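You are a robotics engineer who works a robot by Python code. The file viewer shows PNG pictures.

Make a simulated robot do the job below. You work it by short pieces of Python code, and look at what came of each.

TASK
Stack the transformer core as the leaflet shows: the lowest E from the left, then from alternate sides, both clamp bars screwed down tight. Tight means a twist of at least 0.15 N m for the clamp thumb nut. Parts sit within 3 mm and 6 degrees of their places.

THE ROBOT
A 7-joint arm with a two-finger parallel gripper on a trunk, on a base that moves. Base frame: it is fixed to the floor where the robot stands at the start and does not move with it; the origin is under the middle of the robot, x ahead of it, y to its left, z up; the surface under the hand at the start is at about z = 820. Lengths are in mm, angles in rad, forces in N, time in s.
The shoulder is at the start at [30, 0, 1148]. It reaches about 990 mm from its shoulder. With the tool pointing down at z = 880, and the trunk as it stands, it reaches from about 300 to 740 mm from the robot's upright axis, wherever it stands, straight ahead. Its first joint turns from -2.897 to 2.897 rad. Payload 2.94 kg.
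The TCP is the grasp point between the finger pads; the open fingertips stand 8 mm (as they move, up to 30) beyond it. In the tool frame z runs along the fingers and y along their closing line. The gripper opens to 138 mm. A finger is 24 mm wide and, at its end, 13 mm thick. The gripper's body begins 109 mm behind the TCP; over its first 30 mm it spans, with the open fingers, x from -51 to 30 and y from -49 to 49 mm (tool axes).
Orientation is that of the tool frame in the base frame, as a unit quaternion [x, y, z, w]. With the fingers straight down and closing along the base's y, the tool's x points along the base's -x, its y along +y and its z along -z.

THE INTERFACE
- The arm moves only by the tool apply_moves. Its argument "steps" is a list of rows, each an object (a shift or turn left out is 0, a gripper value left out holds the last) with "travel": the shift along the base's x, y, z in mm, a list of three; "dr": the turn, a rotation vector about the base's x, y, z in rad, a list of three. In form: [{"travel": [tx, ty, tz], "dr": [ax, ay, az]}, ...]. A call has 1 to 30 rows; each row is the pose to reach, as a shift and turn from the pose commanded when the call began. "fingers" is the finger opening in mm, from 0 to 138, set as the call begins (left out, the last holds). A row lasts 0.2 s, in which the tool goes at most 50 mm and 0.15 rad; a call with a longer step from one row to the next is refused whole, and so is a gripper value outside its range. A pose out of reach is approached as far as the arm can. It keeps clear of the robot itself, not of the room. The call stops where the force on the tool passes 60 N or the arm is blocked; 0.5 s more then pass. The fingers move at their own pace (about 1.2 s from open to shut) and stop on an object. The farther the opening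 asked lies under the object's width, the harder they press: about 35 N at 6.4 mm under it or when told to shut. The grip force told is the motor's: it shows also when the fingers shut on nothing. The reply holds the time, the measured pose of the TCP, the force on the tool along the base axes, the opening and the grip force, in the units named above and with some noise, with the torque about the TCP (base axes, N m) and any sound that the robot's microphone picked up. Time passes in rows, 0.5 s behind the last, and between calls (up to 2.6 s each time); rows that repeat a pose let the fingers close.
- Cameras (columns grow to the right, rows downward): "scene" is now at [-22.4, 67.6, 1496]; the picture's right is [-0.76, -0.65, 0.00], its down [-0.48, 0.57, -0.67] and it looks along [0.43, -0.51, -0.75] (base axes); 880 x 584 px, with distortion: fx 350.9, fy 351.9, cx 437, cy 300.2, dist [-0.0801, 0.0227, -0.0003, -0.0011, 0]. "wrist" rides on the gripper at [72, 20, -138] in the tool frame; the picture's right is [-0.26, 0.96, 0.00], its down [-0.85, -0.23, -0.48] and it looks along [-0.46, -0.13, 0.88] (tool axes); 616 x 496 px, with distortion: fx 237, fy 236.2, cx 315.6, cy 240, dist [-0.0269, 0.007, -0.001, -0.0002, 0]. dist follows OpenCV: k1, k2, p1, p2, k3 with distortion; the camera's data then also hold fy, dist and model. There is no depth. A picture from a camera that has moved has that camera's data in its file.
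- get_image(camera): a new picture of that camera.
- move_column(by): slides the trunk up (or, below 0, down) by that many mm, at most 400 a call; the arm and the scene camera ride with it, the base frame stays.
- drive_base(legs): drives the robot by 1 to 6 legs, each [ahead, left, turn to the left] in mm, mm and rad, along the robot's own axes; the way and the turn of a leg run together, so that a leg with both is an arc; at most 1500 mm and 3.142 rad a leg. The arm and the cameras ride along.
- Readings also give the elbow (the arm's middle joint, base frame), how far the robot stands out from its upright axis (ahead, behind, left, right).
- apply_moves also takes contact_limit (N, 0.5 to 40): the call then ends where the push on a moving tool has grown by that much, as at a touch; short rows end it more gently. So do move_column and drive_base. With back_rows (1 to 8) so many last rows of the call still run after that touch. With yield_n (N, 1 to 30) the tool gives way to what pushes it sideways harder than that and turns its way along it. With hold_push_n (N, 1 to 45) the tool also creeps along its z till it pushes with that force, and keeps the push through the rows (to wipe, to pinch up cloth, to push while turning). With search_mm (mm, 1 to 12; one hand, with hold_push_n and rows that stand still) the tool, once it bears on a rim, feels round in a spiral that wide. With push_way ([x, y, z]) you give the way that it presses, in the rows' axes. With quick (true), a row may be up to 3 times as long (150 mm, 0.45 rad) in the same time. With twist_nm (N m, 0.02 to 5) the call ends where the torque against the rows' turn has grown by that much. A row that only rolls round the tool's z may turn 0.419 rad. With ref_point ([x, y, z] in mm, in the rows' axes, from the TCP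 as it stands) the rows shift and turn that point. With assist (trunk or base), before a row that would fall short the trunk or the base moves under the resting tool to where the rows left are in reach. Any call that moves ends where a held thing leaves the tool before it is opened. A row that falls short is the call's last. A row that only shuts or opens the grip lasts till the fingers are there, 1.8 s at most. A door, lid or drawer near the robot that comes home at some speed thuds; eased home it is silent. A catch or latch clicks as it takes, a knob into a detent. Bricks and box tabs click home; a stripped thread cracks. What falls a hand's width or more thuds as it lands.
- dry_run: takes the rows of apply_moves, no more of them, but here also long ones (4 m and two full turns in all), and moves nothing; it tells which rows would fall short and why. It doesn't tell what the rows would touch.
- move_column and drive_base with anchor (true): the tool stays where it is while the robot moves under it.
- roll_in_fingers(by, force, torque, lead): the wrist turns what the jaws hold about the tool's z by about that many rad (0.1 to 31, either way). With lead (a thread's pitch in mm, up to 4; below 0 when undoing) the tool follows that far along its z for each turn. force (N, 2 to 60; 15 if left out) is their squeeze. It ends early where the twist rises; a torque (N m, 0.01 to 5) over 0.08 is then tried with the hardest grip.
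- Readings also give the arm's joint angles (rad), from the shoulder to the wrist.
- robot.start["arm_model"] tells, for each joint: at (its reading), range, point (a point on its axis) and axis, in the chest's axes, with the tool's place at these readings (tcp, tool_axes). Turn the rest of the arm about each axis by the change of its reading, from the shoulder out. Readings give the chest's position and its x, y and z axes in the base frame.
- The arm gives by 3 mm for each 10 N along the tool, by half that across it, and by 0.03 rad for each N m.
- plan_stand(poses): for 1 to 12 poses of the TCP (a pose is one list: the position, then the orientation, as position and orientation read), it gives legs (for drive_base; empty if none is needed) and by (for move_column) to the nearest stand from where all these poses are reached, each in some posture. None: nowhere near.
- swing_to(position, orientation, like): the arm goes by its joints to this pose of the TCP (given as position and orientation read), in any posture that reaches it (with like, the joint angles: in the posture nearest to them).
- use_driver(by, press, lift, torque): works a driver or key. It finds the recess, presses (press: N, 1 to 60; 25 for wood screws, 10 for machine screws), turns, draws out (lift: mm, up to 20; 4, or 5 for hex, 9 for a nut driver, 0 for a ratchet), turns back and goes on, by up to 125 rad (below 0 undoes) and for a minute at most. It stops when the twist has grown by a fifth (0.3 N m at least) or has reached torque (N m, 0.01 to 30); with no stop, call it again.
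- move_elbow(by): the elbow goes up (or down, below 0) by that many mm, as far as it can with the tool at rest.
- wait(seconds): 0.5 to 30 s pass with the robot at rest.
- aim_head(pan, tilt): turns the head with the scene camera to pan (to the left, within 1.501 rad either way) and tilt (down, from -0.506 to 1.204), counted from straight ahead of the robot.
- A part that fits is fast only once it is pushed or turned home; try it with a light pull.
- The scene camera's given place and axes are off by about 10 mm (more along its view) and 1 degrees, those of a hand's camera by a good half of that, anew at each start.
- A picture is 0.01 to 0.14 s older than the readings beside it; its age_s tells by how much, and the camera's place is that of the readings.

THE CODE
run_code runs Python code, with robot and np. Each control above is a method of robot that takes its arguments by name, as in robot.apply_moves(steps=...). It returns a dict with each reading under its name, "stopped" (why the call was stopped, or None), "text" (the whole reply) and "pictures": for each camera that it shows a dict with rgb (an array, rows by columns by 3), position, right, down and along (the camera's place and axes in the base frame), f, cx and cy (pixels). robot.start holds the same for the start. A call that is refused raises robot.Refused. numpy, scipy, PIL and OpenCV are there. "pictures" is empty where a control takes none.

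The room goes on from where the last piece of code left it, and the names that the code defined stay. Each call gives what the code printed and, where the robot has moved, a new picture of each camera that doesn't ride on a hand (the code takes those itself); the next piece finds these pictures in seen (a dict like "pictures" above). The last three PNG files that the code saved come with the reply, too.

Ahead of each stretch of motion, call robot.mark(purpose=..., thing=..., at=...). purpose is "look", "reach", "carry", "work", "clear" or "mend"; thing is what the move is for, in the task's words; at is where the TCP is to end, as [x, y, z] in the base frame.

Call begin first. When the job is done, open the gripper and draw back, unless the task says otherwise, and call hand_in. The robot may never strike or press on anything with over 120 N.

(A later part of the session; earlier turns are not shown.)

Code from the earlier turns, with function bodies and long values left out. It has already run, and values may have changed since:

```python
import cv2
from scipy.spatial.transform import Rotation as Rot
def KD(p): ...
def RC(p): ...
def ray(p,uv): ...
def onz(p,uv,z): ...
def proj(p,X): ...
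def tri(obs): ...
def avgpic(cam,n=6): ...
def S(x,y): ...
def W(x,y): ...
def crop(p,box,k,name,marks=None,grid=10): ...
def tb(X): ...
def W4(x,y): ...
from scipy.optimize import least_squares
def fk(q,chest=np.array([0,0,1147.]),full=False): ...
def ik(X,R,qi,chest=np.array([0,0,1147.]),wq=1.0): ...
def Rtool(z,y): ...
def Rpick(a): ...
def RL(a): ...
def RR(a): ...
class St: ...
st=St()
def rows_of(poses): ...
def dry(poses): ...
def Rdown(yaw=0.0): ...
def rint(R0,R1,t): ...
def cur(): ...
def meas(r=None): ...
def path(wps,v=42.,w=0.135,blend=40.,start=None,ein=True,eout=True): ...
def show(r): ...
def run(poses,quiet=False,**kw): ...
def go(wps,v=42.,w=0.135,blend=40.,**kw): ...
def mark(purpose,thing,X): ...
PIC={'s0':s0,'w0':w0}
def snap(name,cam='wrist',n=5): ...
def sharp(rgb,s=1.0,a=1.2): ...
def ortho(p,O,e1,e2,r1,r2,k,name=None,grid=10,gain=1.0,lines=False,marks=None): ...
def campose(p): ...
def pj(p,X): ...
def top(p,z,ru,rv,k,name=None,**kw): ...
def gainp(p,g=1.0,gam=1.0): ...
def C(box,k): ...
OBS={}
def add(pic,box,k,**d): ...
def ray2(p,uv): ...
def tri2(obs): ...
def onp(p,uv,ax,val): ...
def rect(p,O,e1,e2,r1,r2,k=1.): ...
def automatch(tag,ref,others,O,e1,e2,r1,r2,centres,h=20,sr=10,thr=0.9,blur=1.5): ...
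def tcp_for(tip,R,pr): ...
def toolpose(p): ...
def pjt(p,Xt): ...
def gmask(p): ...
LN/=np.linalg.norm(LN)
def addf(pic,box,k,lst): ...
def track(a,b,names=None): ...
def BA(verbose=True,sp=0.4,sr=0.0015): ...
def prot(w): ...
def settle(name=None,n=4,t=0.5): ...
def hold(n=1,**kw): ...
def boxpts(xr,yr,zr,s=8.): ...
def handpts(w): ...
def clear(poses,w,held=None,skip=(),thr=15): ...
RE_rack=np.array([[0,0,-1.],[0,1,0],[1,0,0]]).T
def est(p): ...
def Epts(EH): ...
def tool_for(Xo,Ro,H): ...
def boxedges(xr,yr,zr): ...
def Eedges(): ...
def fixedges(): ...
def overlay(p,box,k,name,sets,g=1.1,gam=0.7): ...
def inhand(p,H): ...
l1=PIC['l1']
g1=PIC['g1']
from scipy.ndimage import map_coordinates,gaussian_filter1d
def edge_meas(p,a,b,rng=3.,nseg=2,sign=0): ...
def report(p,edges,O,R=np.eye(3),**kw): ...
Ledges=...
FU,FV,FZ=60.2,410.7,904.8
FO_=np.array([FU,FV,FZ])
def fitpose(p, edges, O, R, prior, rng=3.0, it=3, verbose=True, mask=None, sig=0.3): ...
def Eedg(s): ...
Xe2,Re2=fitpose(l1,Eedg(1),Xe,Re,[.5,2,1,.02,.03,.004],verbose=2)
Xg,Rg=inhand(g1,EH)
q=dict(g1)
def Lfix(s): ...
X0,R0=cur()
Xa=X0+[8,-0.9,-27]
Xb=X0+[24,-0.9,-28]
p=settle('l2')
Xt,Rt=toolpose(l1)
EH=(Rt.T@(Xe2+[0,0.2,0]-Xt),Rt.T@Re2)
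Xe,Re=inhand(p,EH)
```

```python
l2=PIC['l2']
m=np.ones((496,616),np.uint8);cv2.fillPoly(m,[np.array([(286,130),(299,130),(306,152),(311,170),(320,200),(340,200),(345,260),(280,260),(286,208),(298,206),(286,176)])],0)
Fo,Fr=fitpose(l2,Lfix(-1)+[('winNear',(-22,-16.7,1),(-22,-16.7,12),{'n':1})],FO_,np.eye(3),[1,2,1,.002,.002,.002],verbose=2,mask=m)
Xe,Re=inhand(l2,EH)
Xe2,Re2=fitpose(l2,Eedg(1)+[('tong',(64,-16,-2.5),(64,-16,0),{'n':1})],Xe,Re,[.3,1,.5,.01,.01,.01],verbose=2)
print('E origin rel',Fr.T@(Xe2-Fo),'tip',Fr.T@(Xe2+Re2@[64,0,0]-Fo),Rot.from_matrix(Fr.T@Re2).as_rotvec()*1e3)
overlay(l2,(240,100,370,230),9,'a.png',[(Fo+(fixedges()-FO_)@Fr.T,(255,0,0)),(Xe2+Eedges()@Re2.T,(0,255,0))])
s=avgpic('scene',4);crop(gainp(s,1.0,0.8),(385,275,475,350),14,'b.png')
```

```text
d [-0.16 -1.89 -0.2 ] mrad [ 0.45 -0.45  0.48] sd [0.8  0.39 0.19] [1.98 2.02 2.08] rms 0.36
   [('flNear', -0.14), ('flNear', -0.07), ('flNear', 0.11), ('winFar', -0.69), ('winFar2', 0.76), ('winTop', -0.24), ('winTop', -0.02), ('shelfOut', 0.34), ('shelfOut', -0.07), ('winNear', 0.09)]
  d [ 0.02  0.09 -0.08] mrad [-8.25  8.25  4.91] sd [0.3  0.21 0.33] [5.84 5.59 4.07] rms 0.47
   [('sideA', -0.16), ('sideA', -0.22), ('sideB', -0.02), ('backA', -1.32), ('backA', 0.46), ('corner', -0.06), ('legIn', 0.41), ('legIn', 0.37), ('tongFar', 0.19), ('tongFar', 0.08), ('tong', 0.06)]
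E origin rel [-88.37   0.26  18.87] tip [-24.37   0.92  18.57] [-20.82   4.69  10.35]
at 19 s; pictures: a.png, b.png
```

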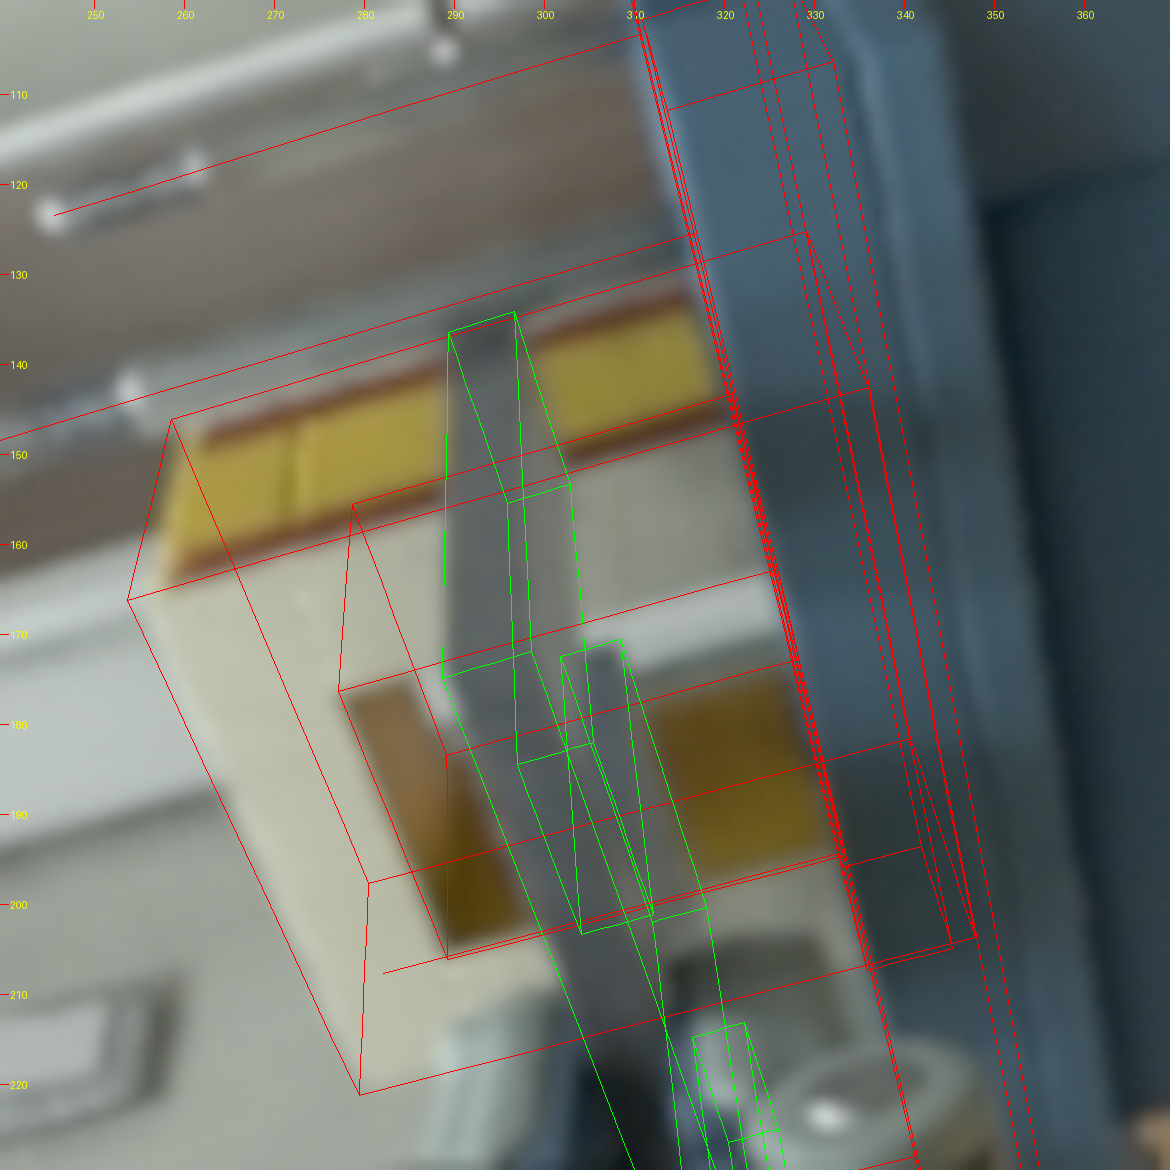

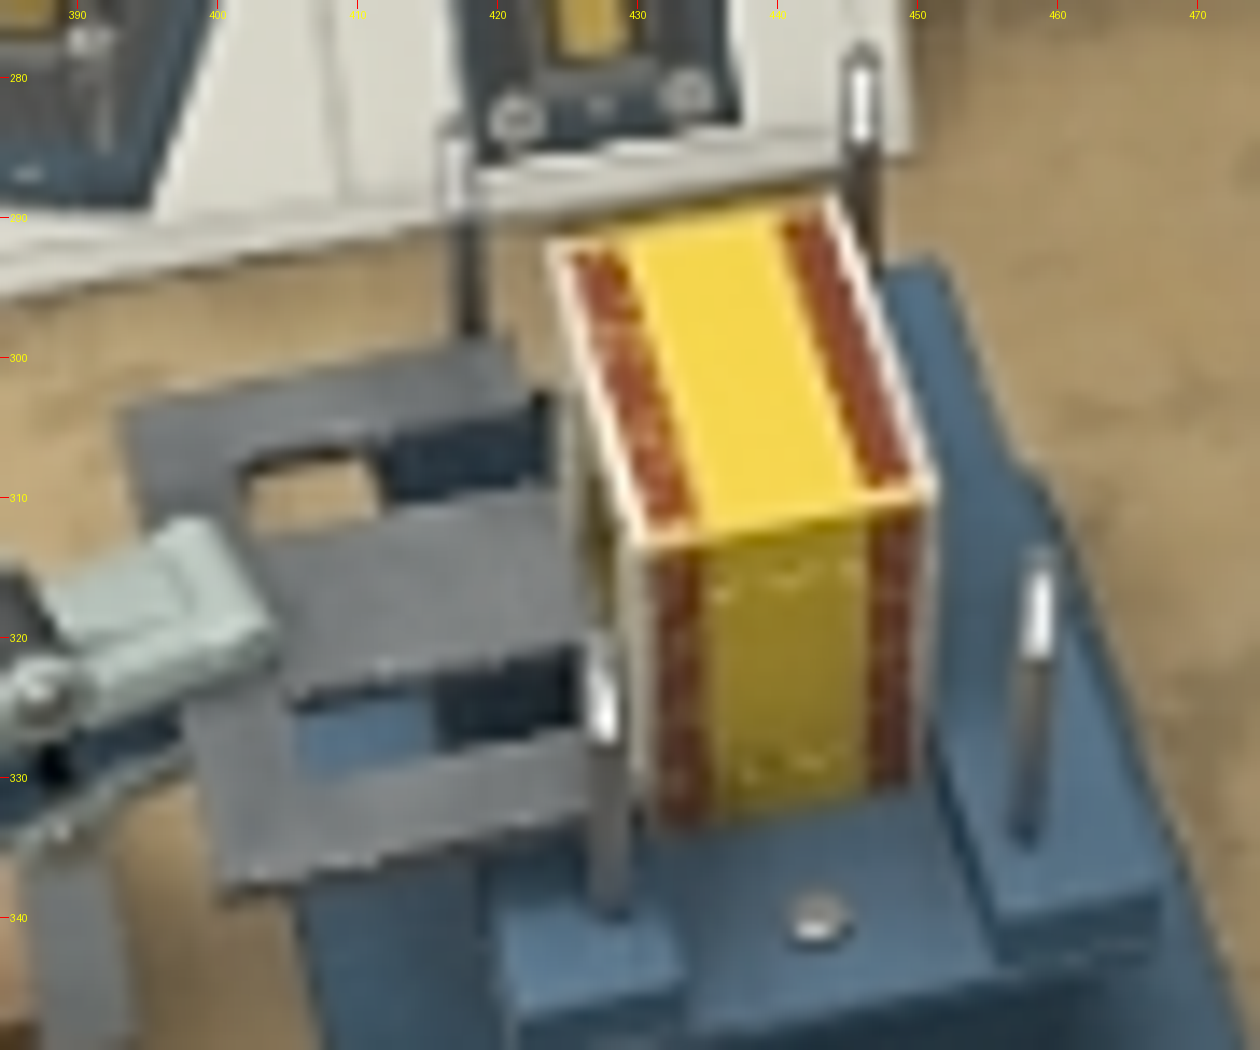

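```python
PIC['sl2']=s
Sfix=[('shL',(-50,-62,0),(-50,-40,0),{'n':1}),('shLf',(-48,-66,0),(-27,-66,0),{'n':1}),('shRf',(27,-66,0),(48,-66,0),{'n':1}),('shR',(50,-60,0),(50,60,0),{'n':3}),('shRb',(38,66,0),(48,66,0),{'n':1}),('coilF',(-10,-31.3,58),(10,-31.3,58),{'n':1}),('coilB',(-10,31.3,58),(10,31.3,58),{'n':1}),('coilL',(-22,-28,58),(-22,28,58)),('coilR',(22,-28,58),(22,28,58))]
So,Sr=fitpose(s,Sfix,FO_,np.eye(3),[2,2,.5,.001,.001,.003],verbose=2,rng=1.5)
def Etop(s): return [('back1',(0,-45,3*s),(0,-20,3*s),{'n':1}),('back2',(0,28,3*s),(0,45,3*s),{'n':1}),('sp1',(16,-30,3*s),(16,-18,3*s),{'n':1}),('sp2',(16,18,3*s),(16,30,3*s),{'n':1}),('far',(3,48,3*s),(50,48,3*s)),('tongF',(19,16,3*s),(60,16,3*s)),('legN',(19,-32,3*s),(55,-32,3*s)),('tip',(64,35,3*s),(64,46,3*s),{'n':1})]
Xs,Rs=fitpose(s,Etop(1),So+[-88.4,0,18.8],np.eye(3),[3,3,.1,.003,.003,.02],verbose=2,rng=1.5)
print(Xs-So,Xs+Rs@[64,0,0]-So)
overlay(s,(385,275,475,350),14,'b.png',[(So+(fixedges()-FO_)@Sr.T,(255,0,0)),(Xs+Eedges()@Rs.T,(0,255,0))])
r=robot.wait(seconds=1);print(tb(r['wrist_force']),tb(r['torque']),r['text'][:400])
```

```text
d [ 1.63 -0.2  -0.05] mrad [-0.12  0.18  0.55] sd [0.38 0.53 0.49] [1.01 1.02 2.93] rms 0.55
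   [('shL', 0.19), ('shLf', -0.01), ('shRf', 0.06), ('shR', -1.25), ('shR', 1.25), ('shR', 0.59), ('shRb', -0.19), ('coilF', 0.25), ('coilB', -0.14), ('coilL', -0.45), ('coilL', -0.38), ('coilR', -0.02), ('coilR', 0.06)]
  d [-2.13 -1.5  -0.  ] mrad [-0.54 -0.1  10.23] sd [0.41 0.53 0.1 ] [ 3.    2.99 10.07] rms 0.30
   [('back1', -0.12), ('back2', 0.48), ('sp1', 0.24), ('sp2', -0.77), ('far', -0.13), ('far', -0.08), ('tongF', -0.18), ('tongF', 0.05), ('legN', 0.06), ('legN', 0.22), ('tip', -0.01)]
[-90.53  -1.5   18.8 ] [-26.54  -0.85  18.8 ]
[-0.49  3.14 -1.3 ] [-0.03  0.08  0.16] clock: 20.4
position: [346.4, -209.8, 923.7]
orientation: [0.134, 0.697, -0.692, -0.136]
wrist_force: [2.8, -1.5, -1.3]
mean force: [2.86, -1.13, -1.75]
torque: [0.08, -0.02, 0.16]
opening: 6.2
gripper_force: 34.8
joint angles: [-1.056, 1.801, -1.136, 1.876, 0.182, 1.051, 0.372]
elbow: [227.0, 287.7, 1052.3]
trunk travel left (down, up): [-368.0, 86.0]
robot x, y, heading: [1.5, -1.5, 0.004]
stand
at 20 s; pictures: scene, b.png
```

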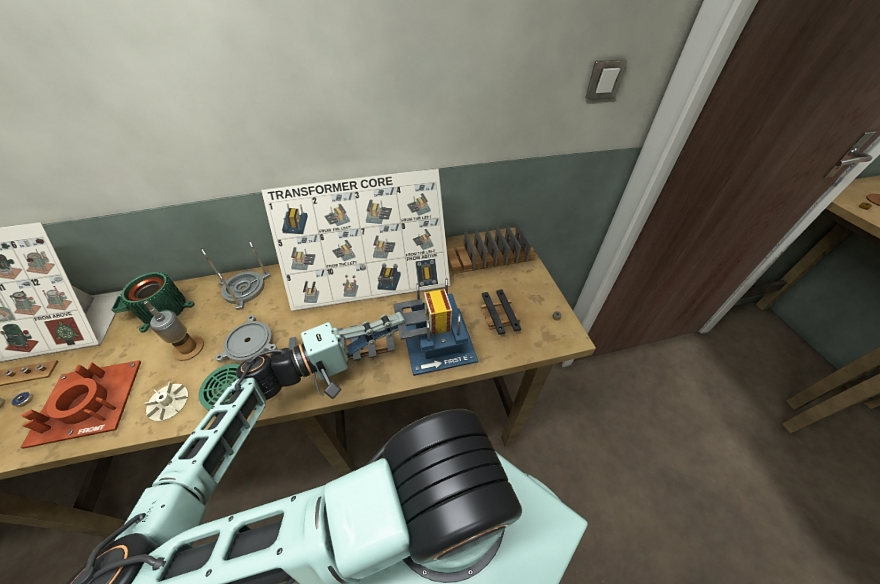

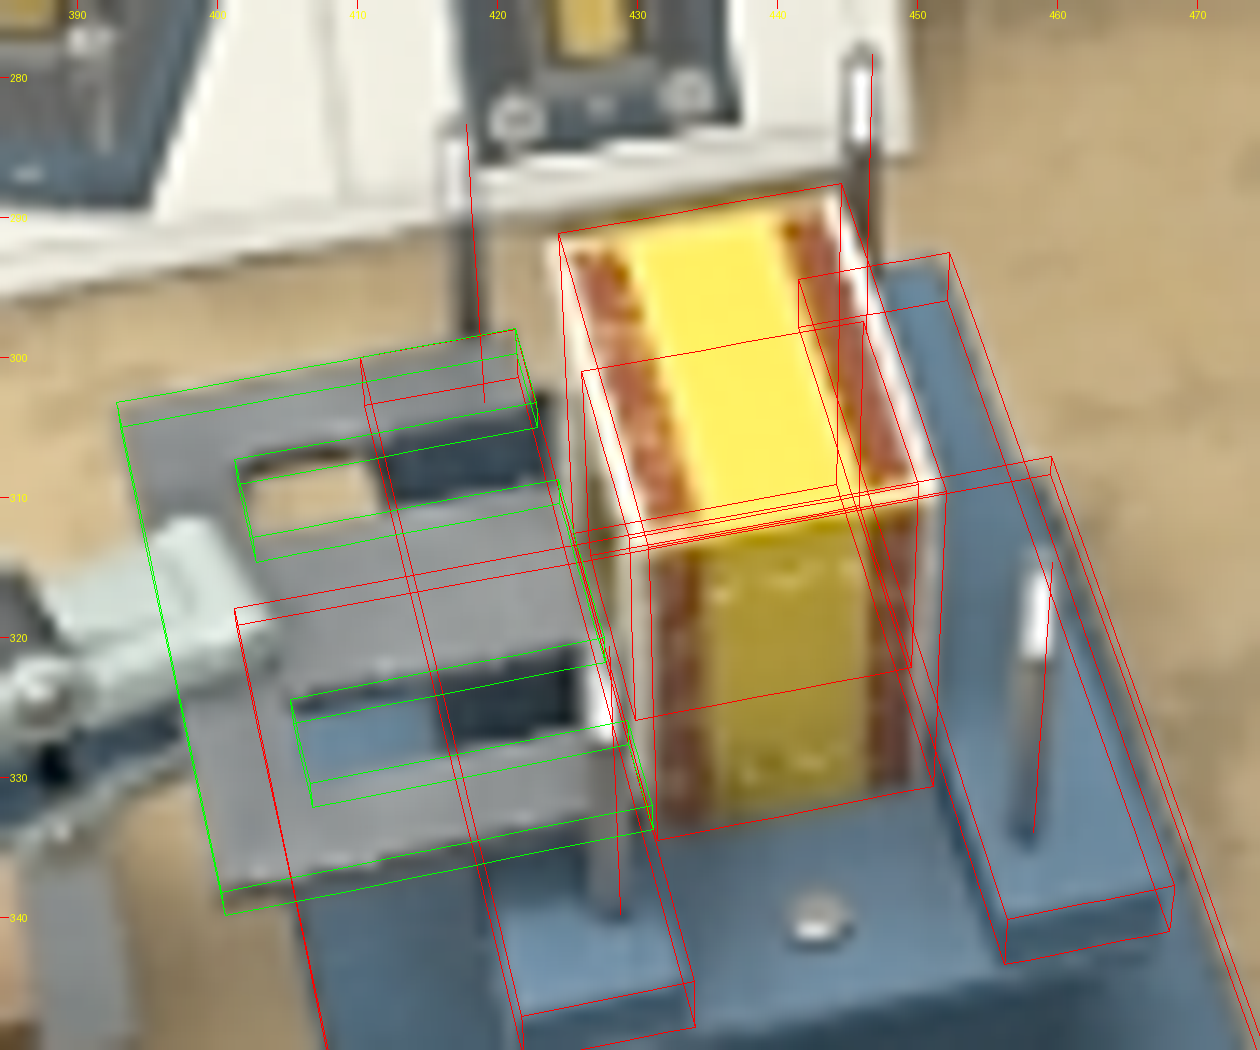

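```python
import re
def mF(r):
    m=r.get('mean force');return tb(m if m is not None else r['wrist_force'])
X0,R0=cur()
Xb=X0+[19,1.4,-6]
mark('carry','first E',X0+[19,1.4,-16])
r=run([(X0+[1,1.4,0],R0),(X0+[4,1.4,-1],R0),(X0+[8,1.4,-2],R0),(X0+[12,1.4,-4],R0),(X0+[16,1.4,-7],R0),(X0+[18.5,1.4,-10],R0),(X0+[19,1.4,-12.5],R0)],contact_limit=5)
if not r['stopped']:
    X1=cur()[0]
    r=run([(X1+[0,0,-d],R0) for d in (1,2,3,3.6)],contact_limit=3)
p=settle('l3');print(mF(st.last))
crop(gainp(p,1.1,0.7),(240,100,370,230),8,'a.png')
```

```text
t 22.2 X [-20.97 402.54 911.9 ] dX [ 1.25 -2.53  0.45] dR [-0.004, 0.002, -0.003] F [ 0.04 -0.72 -2.2 ] T [0.01 0.1  0.  ] open 6.2 grip 34.8 stop None
   | joints allow a turn about the tool's z of: [0.873, -4.363]
t 23.3 X [-20.79 403.8  909.4 ] dX [ 1.43 -1.27  1.55] dR [-0.002, 0.003, -0.001] F [ 0.94  0.58 -1.4 ] T [ 0.04  0.   -0.03] open 6.2 grip 34.7 stop None
   | joints allow a turn about the tool's z of: [0.873, -4.363]
l3 tool [-21.69 404.49 909.56] tool-cmd [ 0.52 -0.57  1.71] rot mrad [-2.09  1.9  -1.08] read-cmd [ 1.35 -1.33  1.55] F [ 0.96 -0.28 -0.4 ] T [ 0.04  0.05 -0.02] open 6.2 grip 34.4
[ 0.08 -0.2  -1.11]
at 24 s; pictures: scene, a.png
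```

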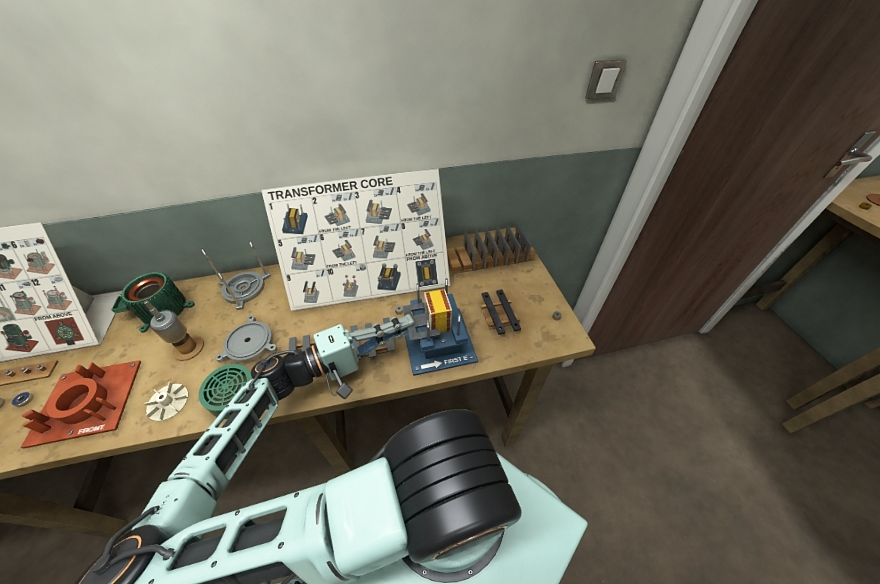

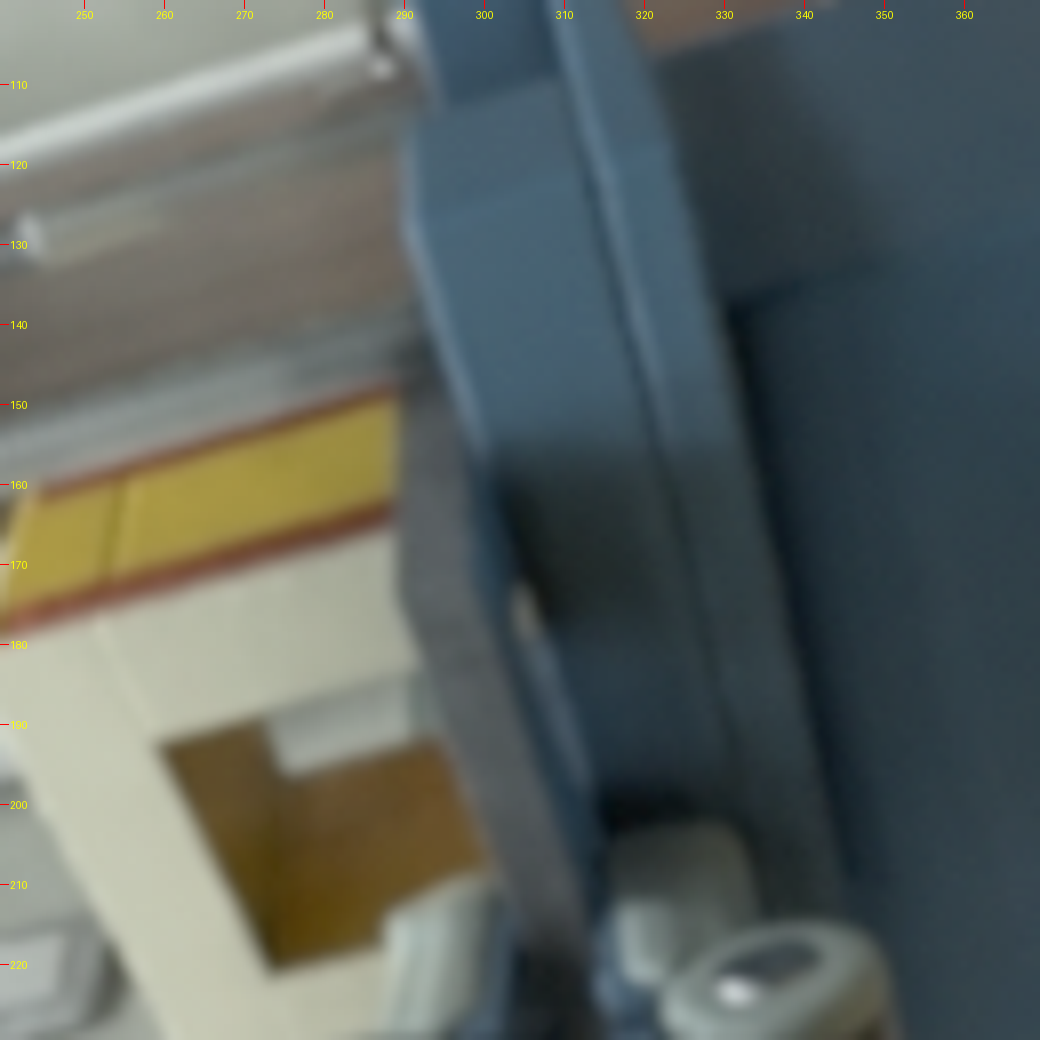

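```python
X0,R0=cur();print(X0)
W_=13.;pr=prot(W_)
tip0=X0+R0[:,2]*pr
mark('work','first E',[FU-41-pr,FV,926.3])
r=hold(1,fingers=W_)
def T(tip,R,w): return (tcp_for(tip,R,prot(w)),R)
r=go([(X0+[-21,0,0.5],R0,3),T([tip0[0]-21,FV,926.3],RL(0.02),W_)+(3,),T([FU-40-31,FV,926.3],RL(0),W_)],v=16,w=0.09)
p=settle('l4')
crop(gainp(p,1.1,0.7),(240,120,370,250),8,'a.png')
print(r['joint angles'])
```

```text
[-22.22 405.06 907.85]
t 24.3 X [-20.87 403.74 909.5 ] dX [ 1.35 -1.33  1.65] dR [-0.002, 0.003, -0.001] F [-0.42  0.06 -0.8 ] T [ 0.03 -0.01  0.05] open 13.0 grip 0.1 stop None
   | mean force: [0.2, -0.1, -0.46]
   | joints allow a turn about the tool's z of: [0.873, -4.363]
t 26.1 X [-39.37 410.32 926.1 ] dX [-0.25 -0.38 -0.2 ] dR [0.0, 0.0, -0.004] F [0.34 0.38 0.7 ] T [-0.01  0.03 -0.01] open 13.0 grip 0.0 stop None
   | joints allow a turn about the tool's z of: [2.793, -4.363]
l4 tool [-38.38 411.02 926.68] tool-cmd [0.74 0.32 0.38] rot mrad [ 0.67 -1.68 -0.52] read-cmd [-0.27 -0.52 -0.2 ] F [ 0.34  0.38 -0.2 ] T [0.02 0.03 0.  ] open 13.0 grip 0.1
[-0.826, 1.784, -1.183, 1.642, 0.164, 1.332, 0.374]
at 27 s; pictures: scene, a.png
```

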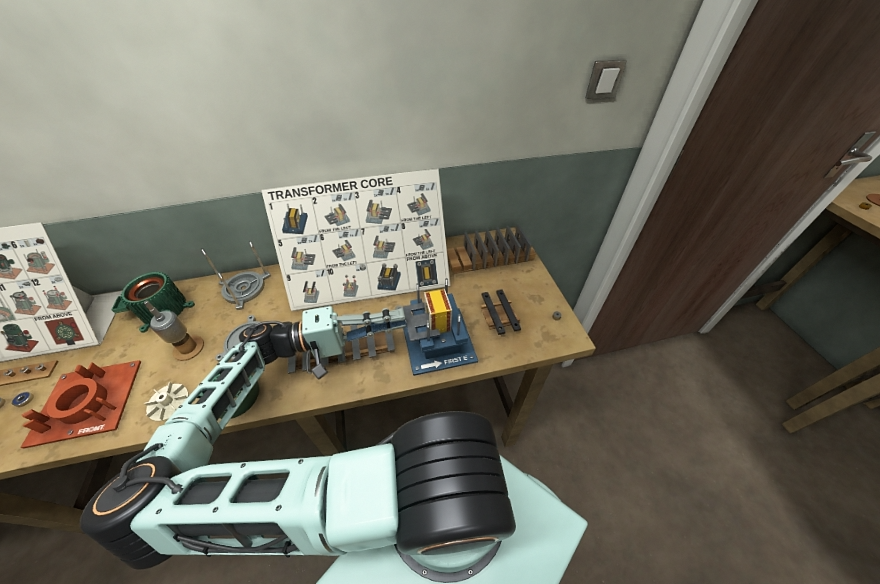

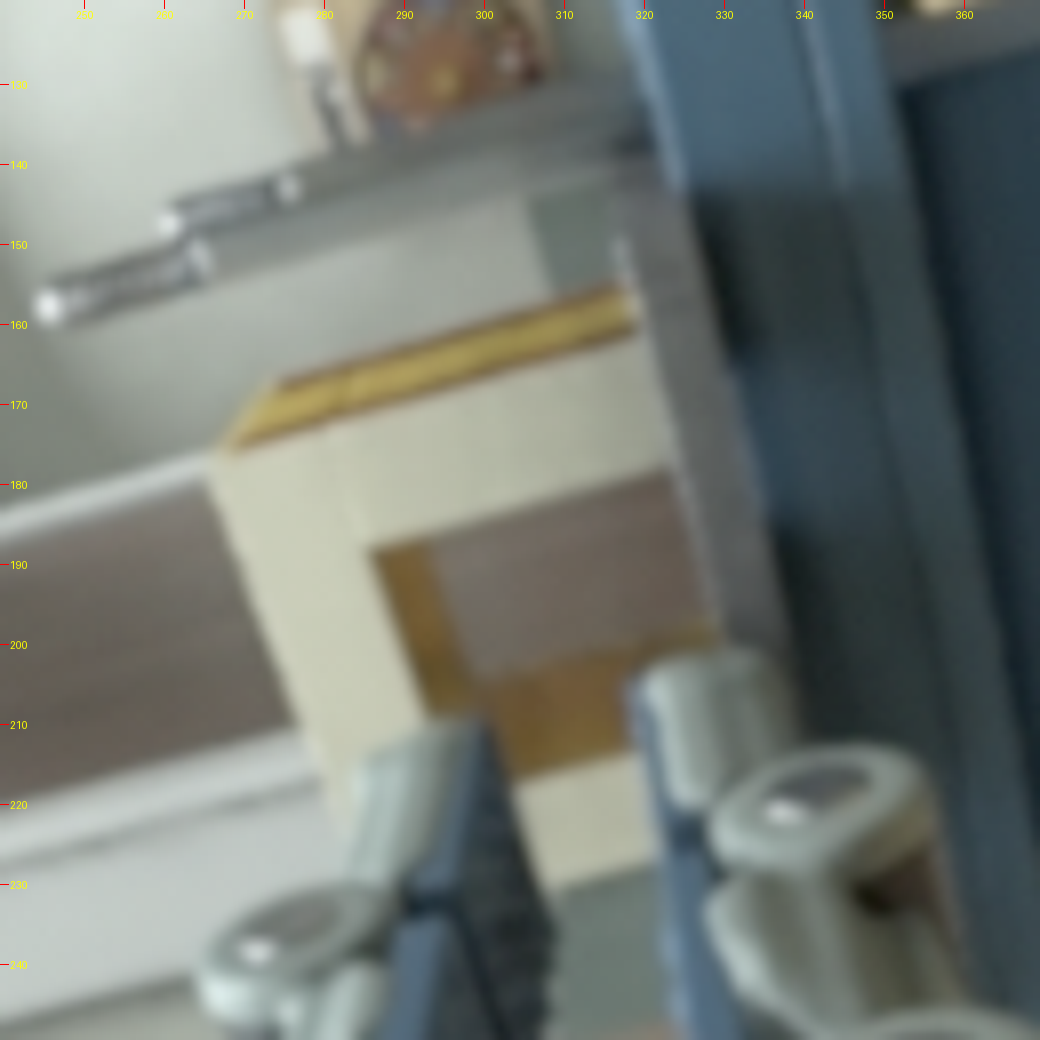

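```python
r=go([T([FU-40.5,FV,926.5],RL(0),W_)],v=6,contact_limit=6)
p=settle('l5');print(mF(st.last))
s=avgpic('scene',4);PIC['sl5']=s
crop(gainp(p,1.1,0.7),(240,120,370,250),8,'a.png')
overlay(s,(395,275,475,350),14,'b.png',[(FO_+[-40,0,3]+Eedges(),(0,255,0))])
crop(gainp(s,1.0,0.8),(395,275,475,350),14,'c.png')
```

```text
t 28.3 X [-21.05 410.62 926.8 ] dX [0. 0. 0.] dR [-0.001, -0.002, -0.002] F [ 1.14 -1.52  1.  ] T [-0.07 -0.08 -0.06] open 13.0 grip 0.1 stop stopped in row 6: the force on the tool changed by as much as was asked; the commanded pose now lies on the row's line, as far along as the tool got
   | joints allow a turn about the tool's z of: [2.793, -4.363]
   | stopped in row 6: the force on the tool changed by as much as was asked; the commanded pose now lies on the row's line, as far along as the tool got
l5 tool [-21.01 410.86 925.68] tool-cmd [ 0.04  0.25 -1.12] rot mrad [ 0.55 -2.46 -1.19] read-cmd [-0.56  0.08 -0.1 ] F [0.4 0.3 1.2] T [-0.01 -0.05 -0.03] open 13.0 grip 0.1
[0.49 0.17 1.47]
at 29 s; pictures: scene, a.png, b.png, c.png
```

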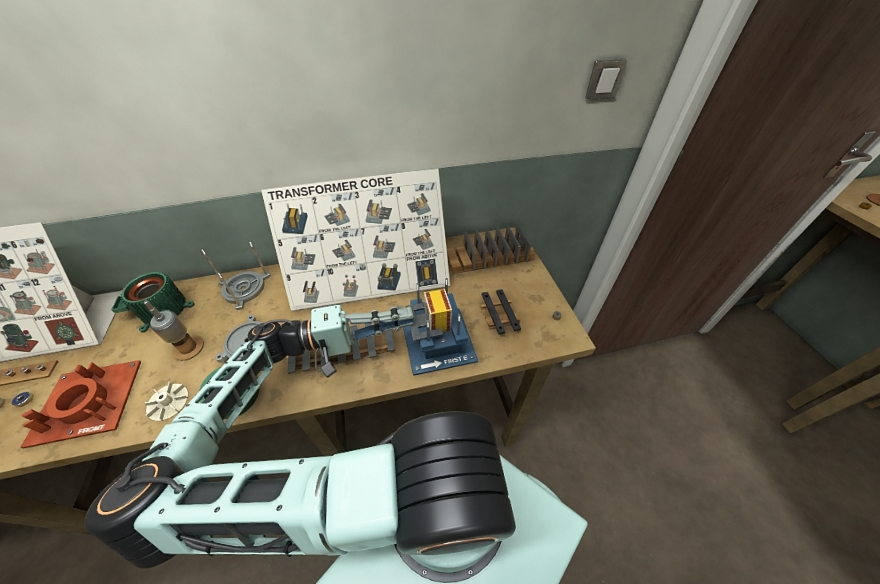

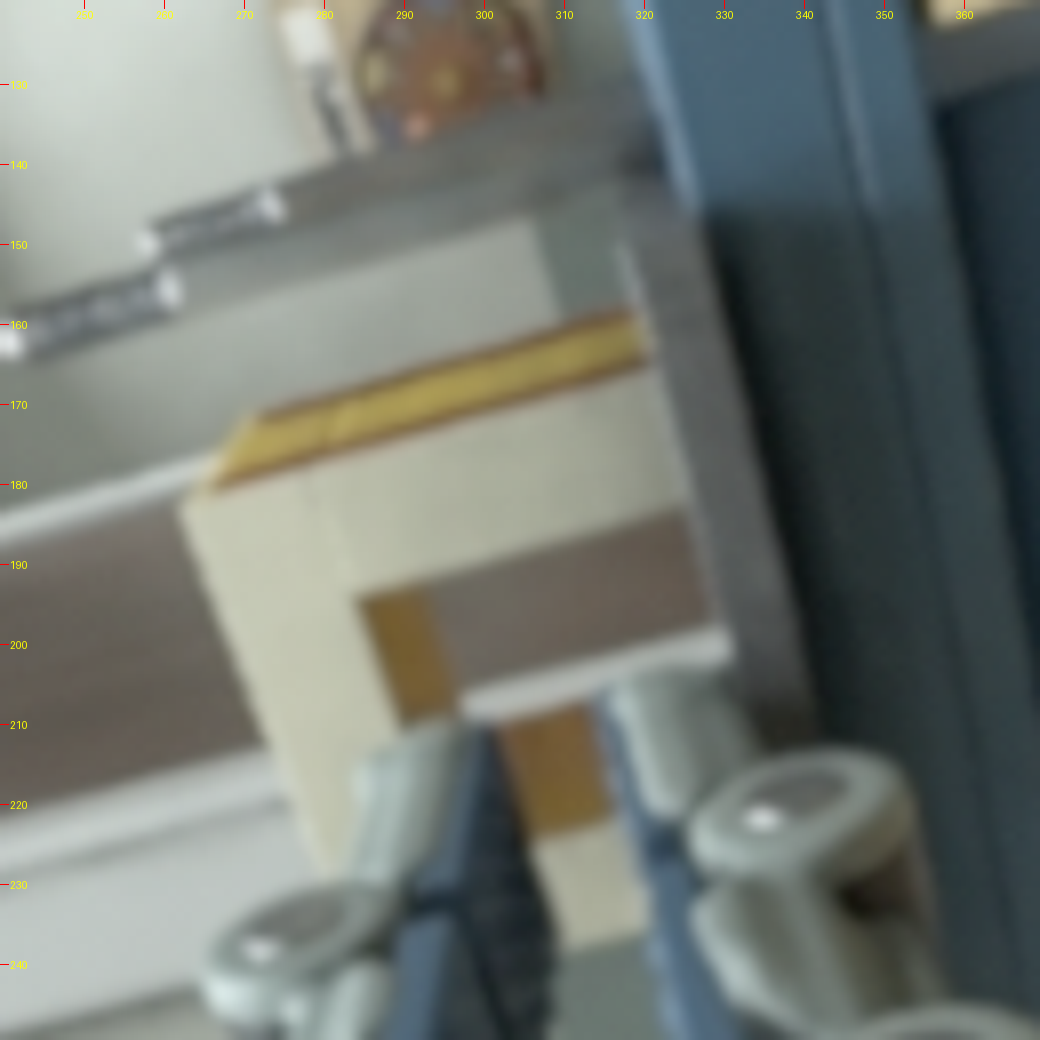

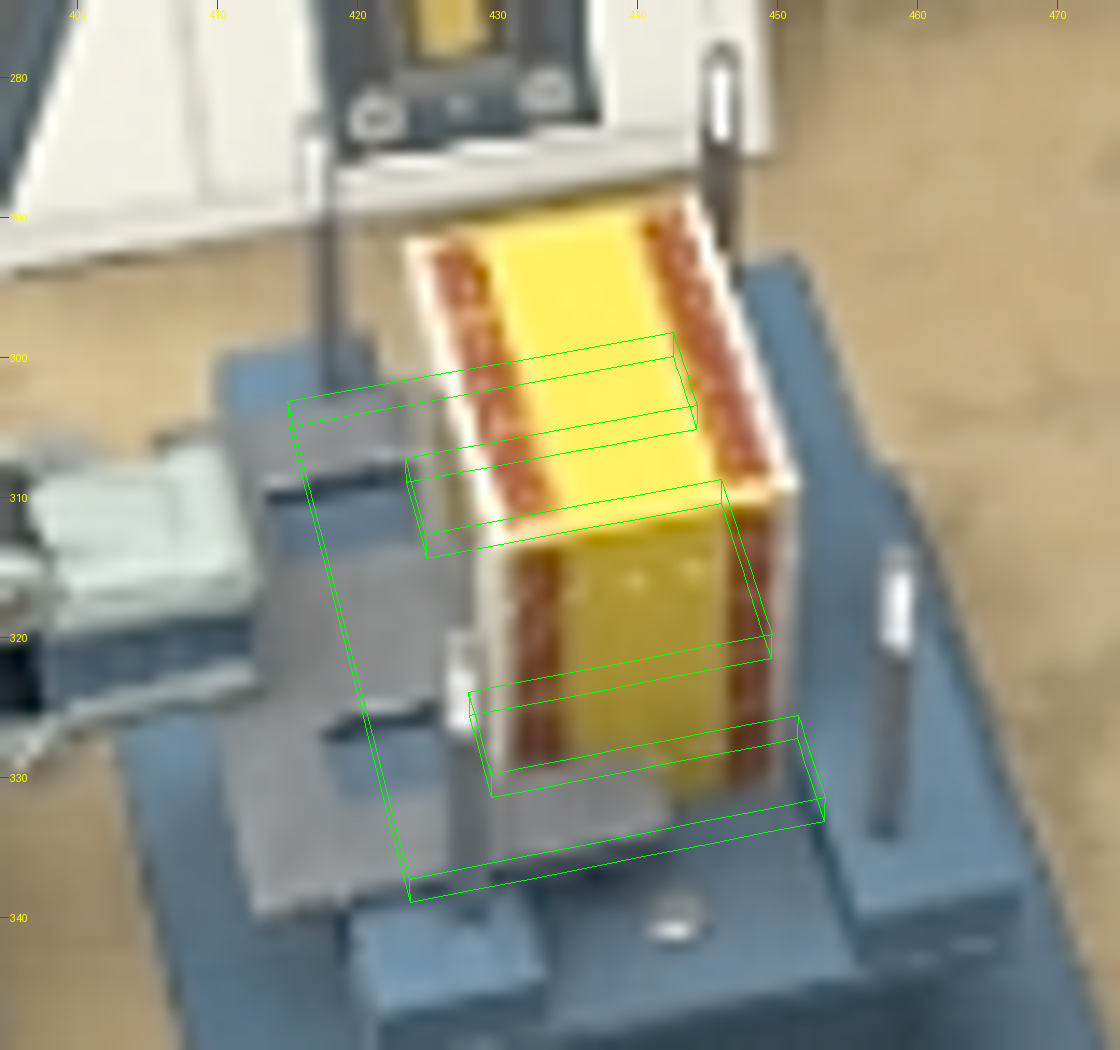

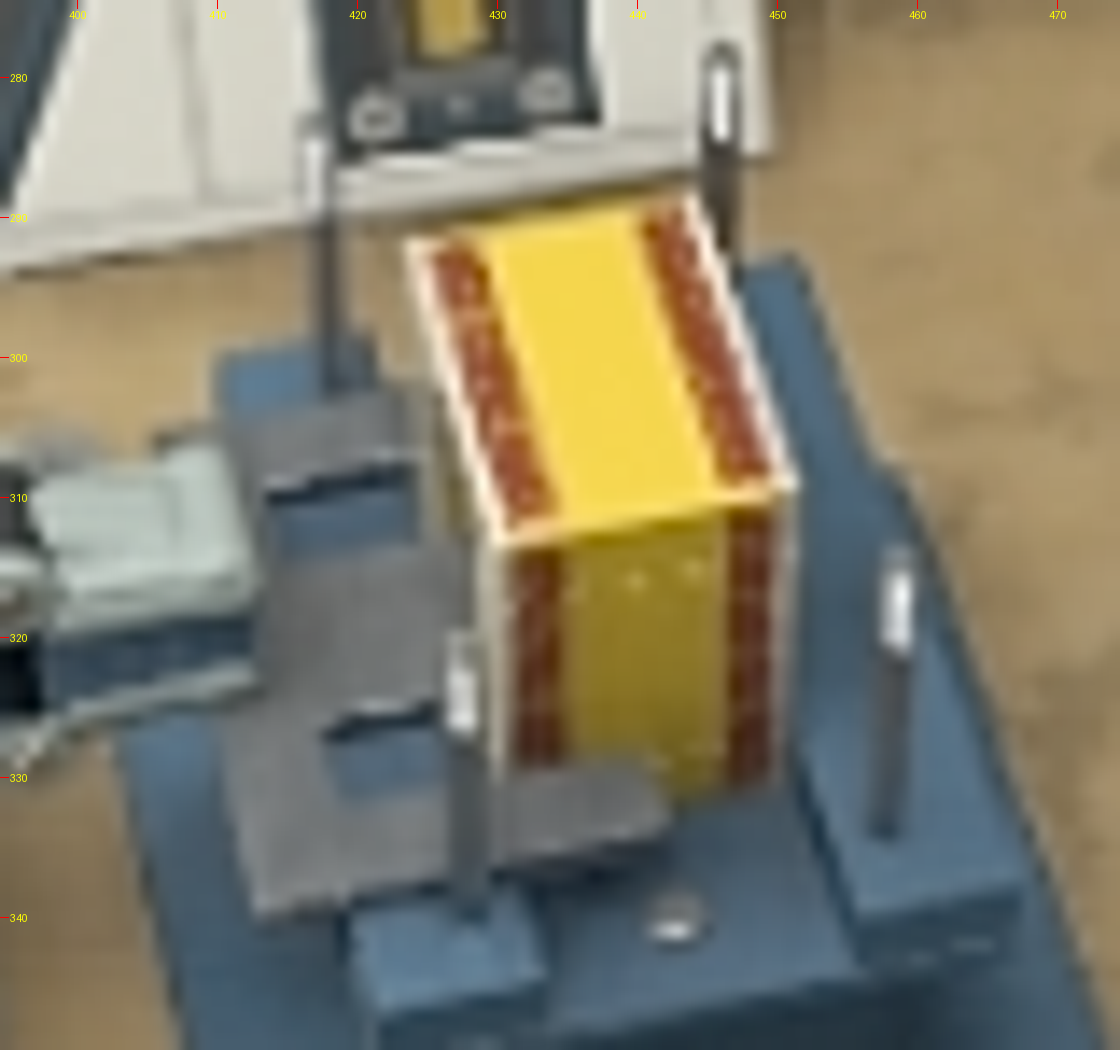

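```python
def RP(s): return Rtool([-s,0,0],[0,s,0])   # s=-1 from the left: camera on top
print(RP(-1),RP(1))
X0,R0=cur()
WP=40.
tipz=905.5+1.3+12
mark('mend','first E',tcp_for([FU-69,FV,tipz],RP(-1),prot(WP)))
r=go([(X0+[0,0,6],R0,3),(X0+[-22,0,7],R0,8),(X0+[-26,0,4],rint(R0,RP(-1),0.15))],v=14)
pl=path([T([FU-72,FV,tipz+1],rint(R0,RP(-1),0.9),WP)+(5,),T([FU-69,FV,tipz],RP(-1),WP)],v=30,w=0.14)
clear(pl,WP,thr=30)
r=run(pl,fingers=WP)
p=settle('l6');print(r['joint angles'])
crop(gainp(p,1.1,0.7),(200,90,440,290),5,'a.png')
```

```text
[[-0.  0.  1.]
 [ 0. -1.  0.]
 [ 1.  0.  0.]] [[ 0.  0. -1.]
 [-0.  1.  0.]
 [ 1.  0.  0.]]
t 30.4 X [-47.67 411.19 931.  ] dX [-0.62  0.58  0.2 ] dR [0.002, -0.003, 0.002] F [0.4 0.3 0.5] T [ 0.01 -0.01 -0.02] open 13.0 grip 0.0 stop None
   | joints allow a turn about the tool's z of: [3.142, -4.189]
clear: {'shelf': (19.6, 11, 'hand'), 'Irest': (14.5, 5, 'hand'), 'cover': (5.5, 5, 'hand')} 12 rows
t 33.2 X [-38.93 409.9  919.  ] dX [-0.14 -0.8   0.2 ] dR [0.001, -0.005, -0.004] F [ 0.42 -0.06 -0.3 ] T [0.02 0.   0.01] open 40.2 grip 0.0 stop None
   | joints allow a turn about the tool's z of: [4.363, -2.793]
l6 tool [-38.72 410.42 917.14] tool-cmd [ 0.08 -0.28 -1.66] rot mrad [ 2.7  -4.96 -1.82] read-cmd [-0.22 -0.86  0.2 ] F [-0.02 -0.14  0.2 ] T [-0.02 -0.02  0.  ] open 40.2 grip 0.1
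[-0.628, 1.494, -0.829, 1.628, -0.265, 1.353, -0.803]
at 34 s; pictures: scene, a.png
```

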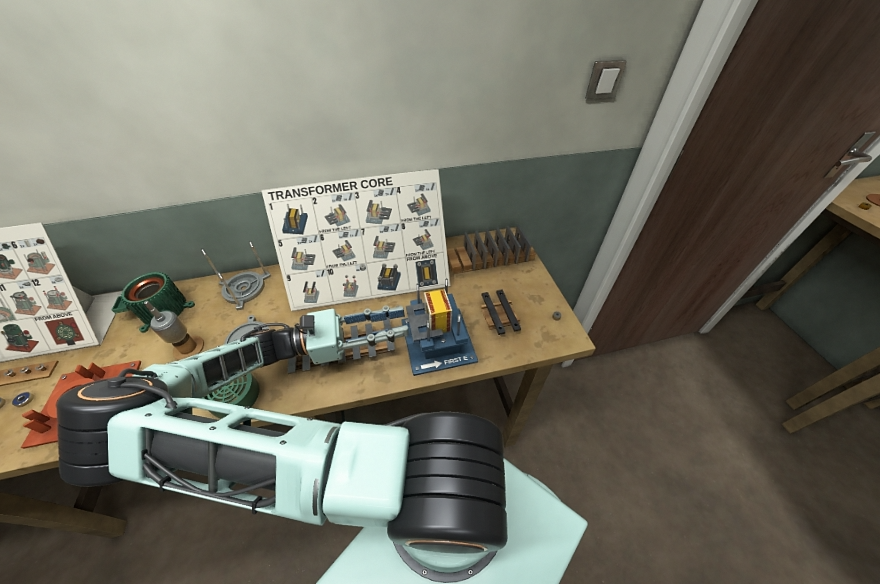

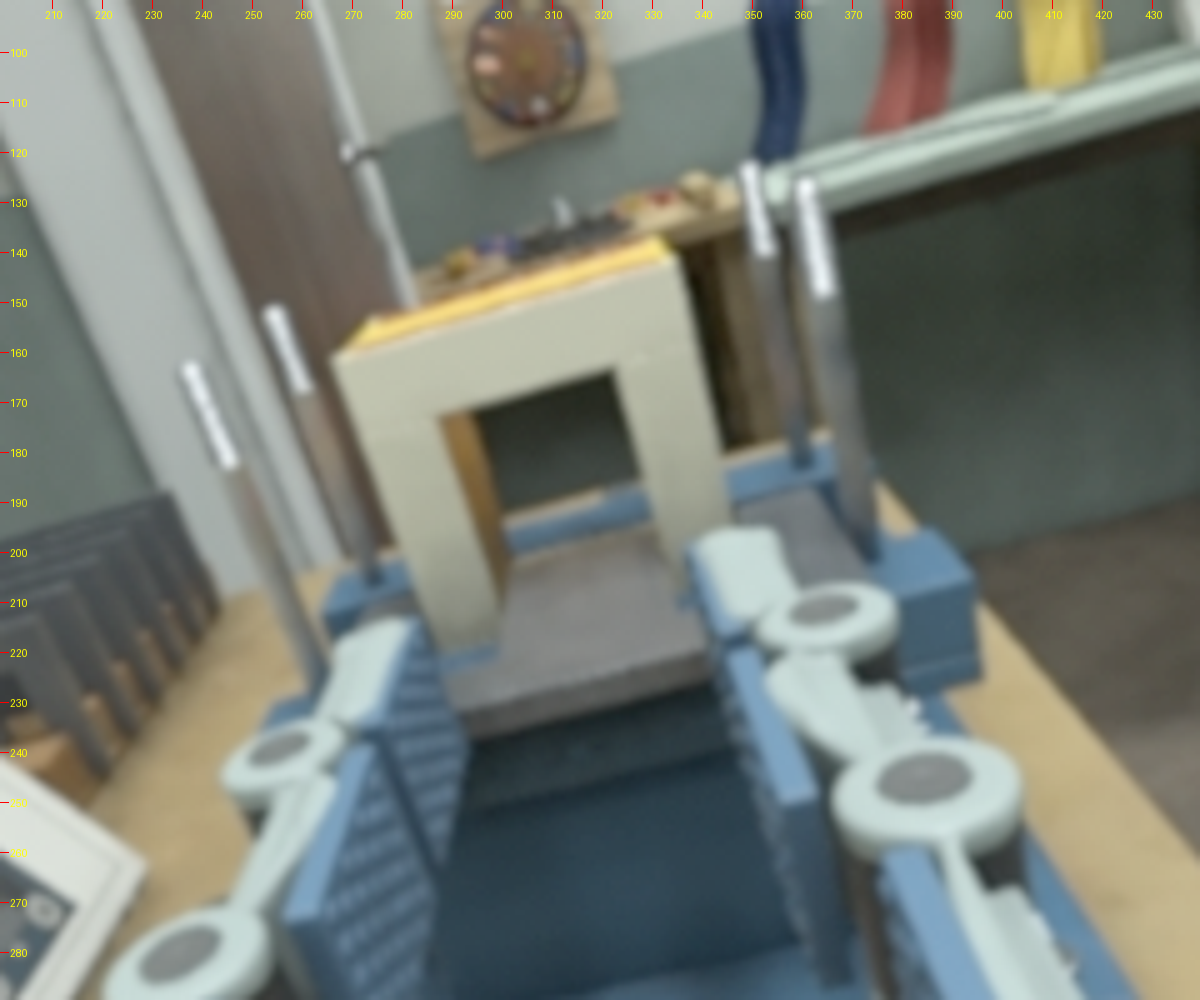

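```python
l6=PIC['l6']
def Pfix(s):
    x=22*s
    return [('flN',(x,-31.3,25),(x,-31.3,56)),('flF',(x,31.3,12),(x,31.3,56)),('winN',(x,-16.7,22),(x,-16.7,40)),('winF',(x,16.7,10),(x,16.7,40)),('winTop',(x,-12,44),(x,12,44)),('flTop',(x,-28,58.5),(x,28,58.5)),('shEnd',(50*s,-66,-2),(50*s,-66,-13),{'n':1}),('shTop',(50*s,-64,0),(50*s,-54,0),{'n':1})]
Fo,Fr=fitpose(l6,Pfix(-1),FO_,np.eye(3),[1.5,2,2,.002,.002,.002],verbose=2)
Xe2,Re2=fitpose(l6,[('bT',(0,-14,3),(0,14,3)),('bB',(0,-14,-3),(0,14,-3)),('tip',(64,-45,3),(64,-35,3),{'n':1}),('tong',(64,-12,3),(64,12,3))],Fo+[-64.5,0,3],Fr,[3,.3,.1,.001,.001,.01],verbose=2)
print(Xe2-Fo)
Xt,Rt=toolpose(l6)
for uv in [(294.2,238.3)]:
    print('pad corner rel',onp(l6,uv,1,(Xt+Rt@[0,-20.4,0])[1])-Fo, Xt+Rt@[-11.6,-20.4,29]-Fo, pjt(l6,[-11.6,-20.4,29]))
pads=np.vstack([boxedges((-11.6,11.6),(s*20.4,s*23.4),(-5,29)) for s in (-1,1)])
overlay(l6,(230,110,410,260),7,'a.png',[(Fo+(fixedges()-FO_)@Fr.T,(255,0,0)),(Xe2+Eedges()@Re2.T,(0,255,0)),(Xt+pads@Rt.T,(255,255,0))])
```

```text
d [ 2.33 -0.39 -2.06] mrad [ 1.32 -0.23 -0.62] sd [0.73 0.15 0.2 ] [2.43 2.02 2.13] rms 0.28
   [('flN', -0.06), ('flN', -0.07), ('flF', -0.13), ('flF', -0.08), ('winN', 0.25), ('winN', 0.46), ('winF', -0.3), ('winF', -0.2), ('winTop', 0.1), ('winTop', 0.09), ('flTop', -0.34), ('flTop', -0.2), ('shEnd', -0.3), ('shTop', 0.62)]
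  d [ 0.03  0.   -0.01] mrad [ 0.04  0.04 -1.22] sd [0.5 0.3 0.1] [1.   0.98 9.43] rms 0.29
   [('bT', 0.34), ('bT', 0.3), ('bB', -0.37), ('bB', -0.39), ('tip', 0.09), ('tong', 0.0)]
[-64.47   0.     2.99]
pad corner rel [-66.39  20.51   0.43] [-72.15  20.49   3.  ] [[292.72 238.94]]
at 34 s; pictures: a.png
```

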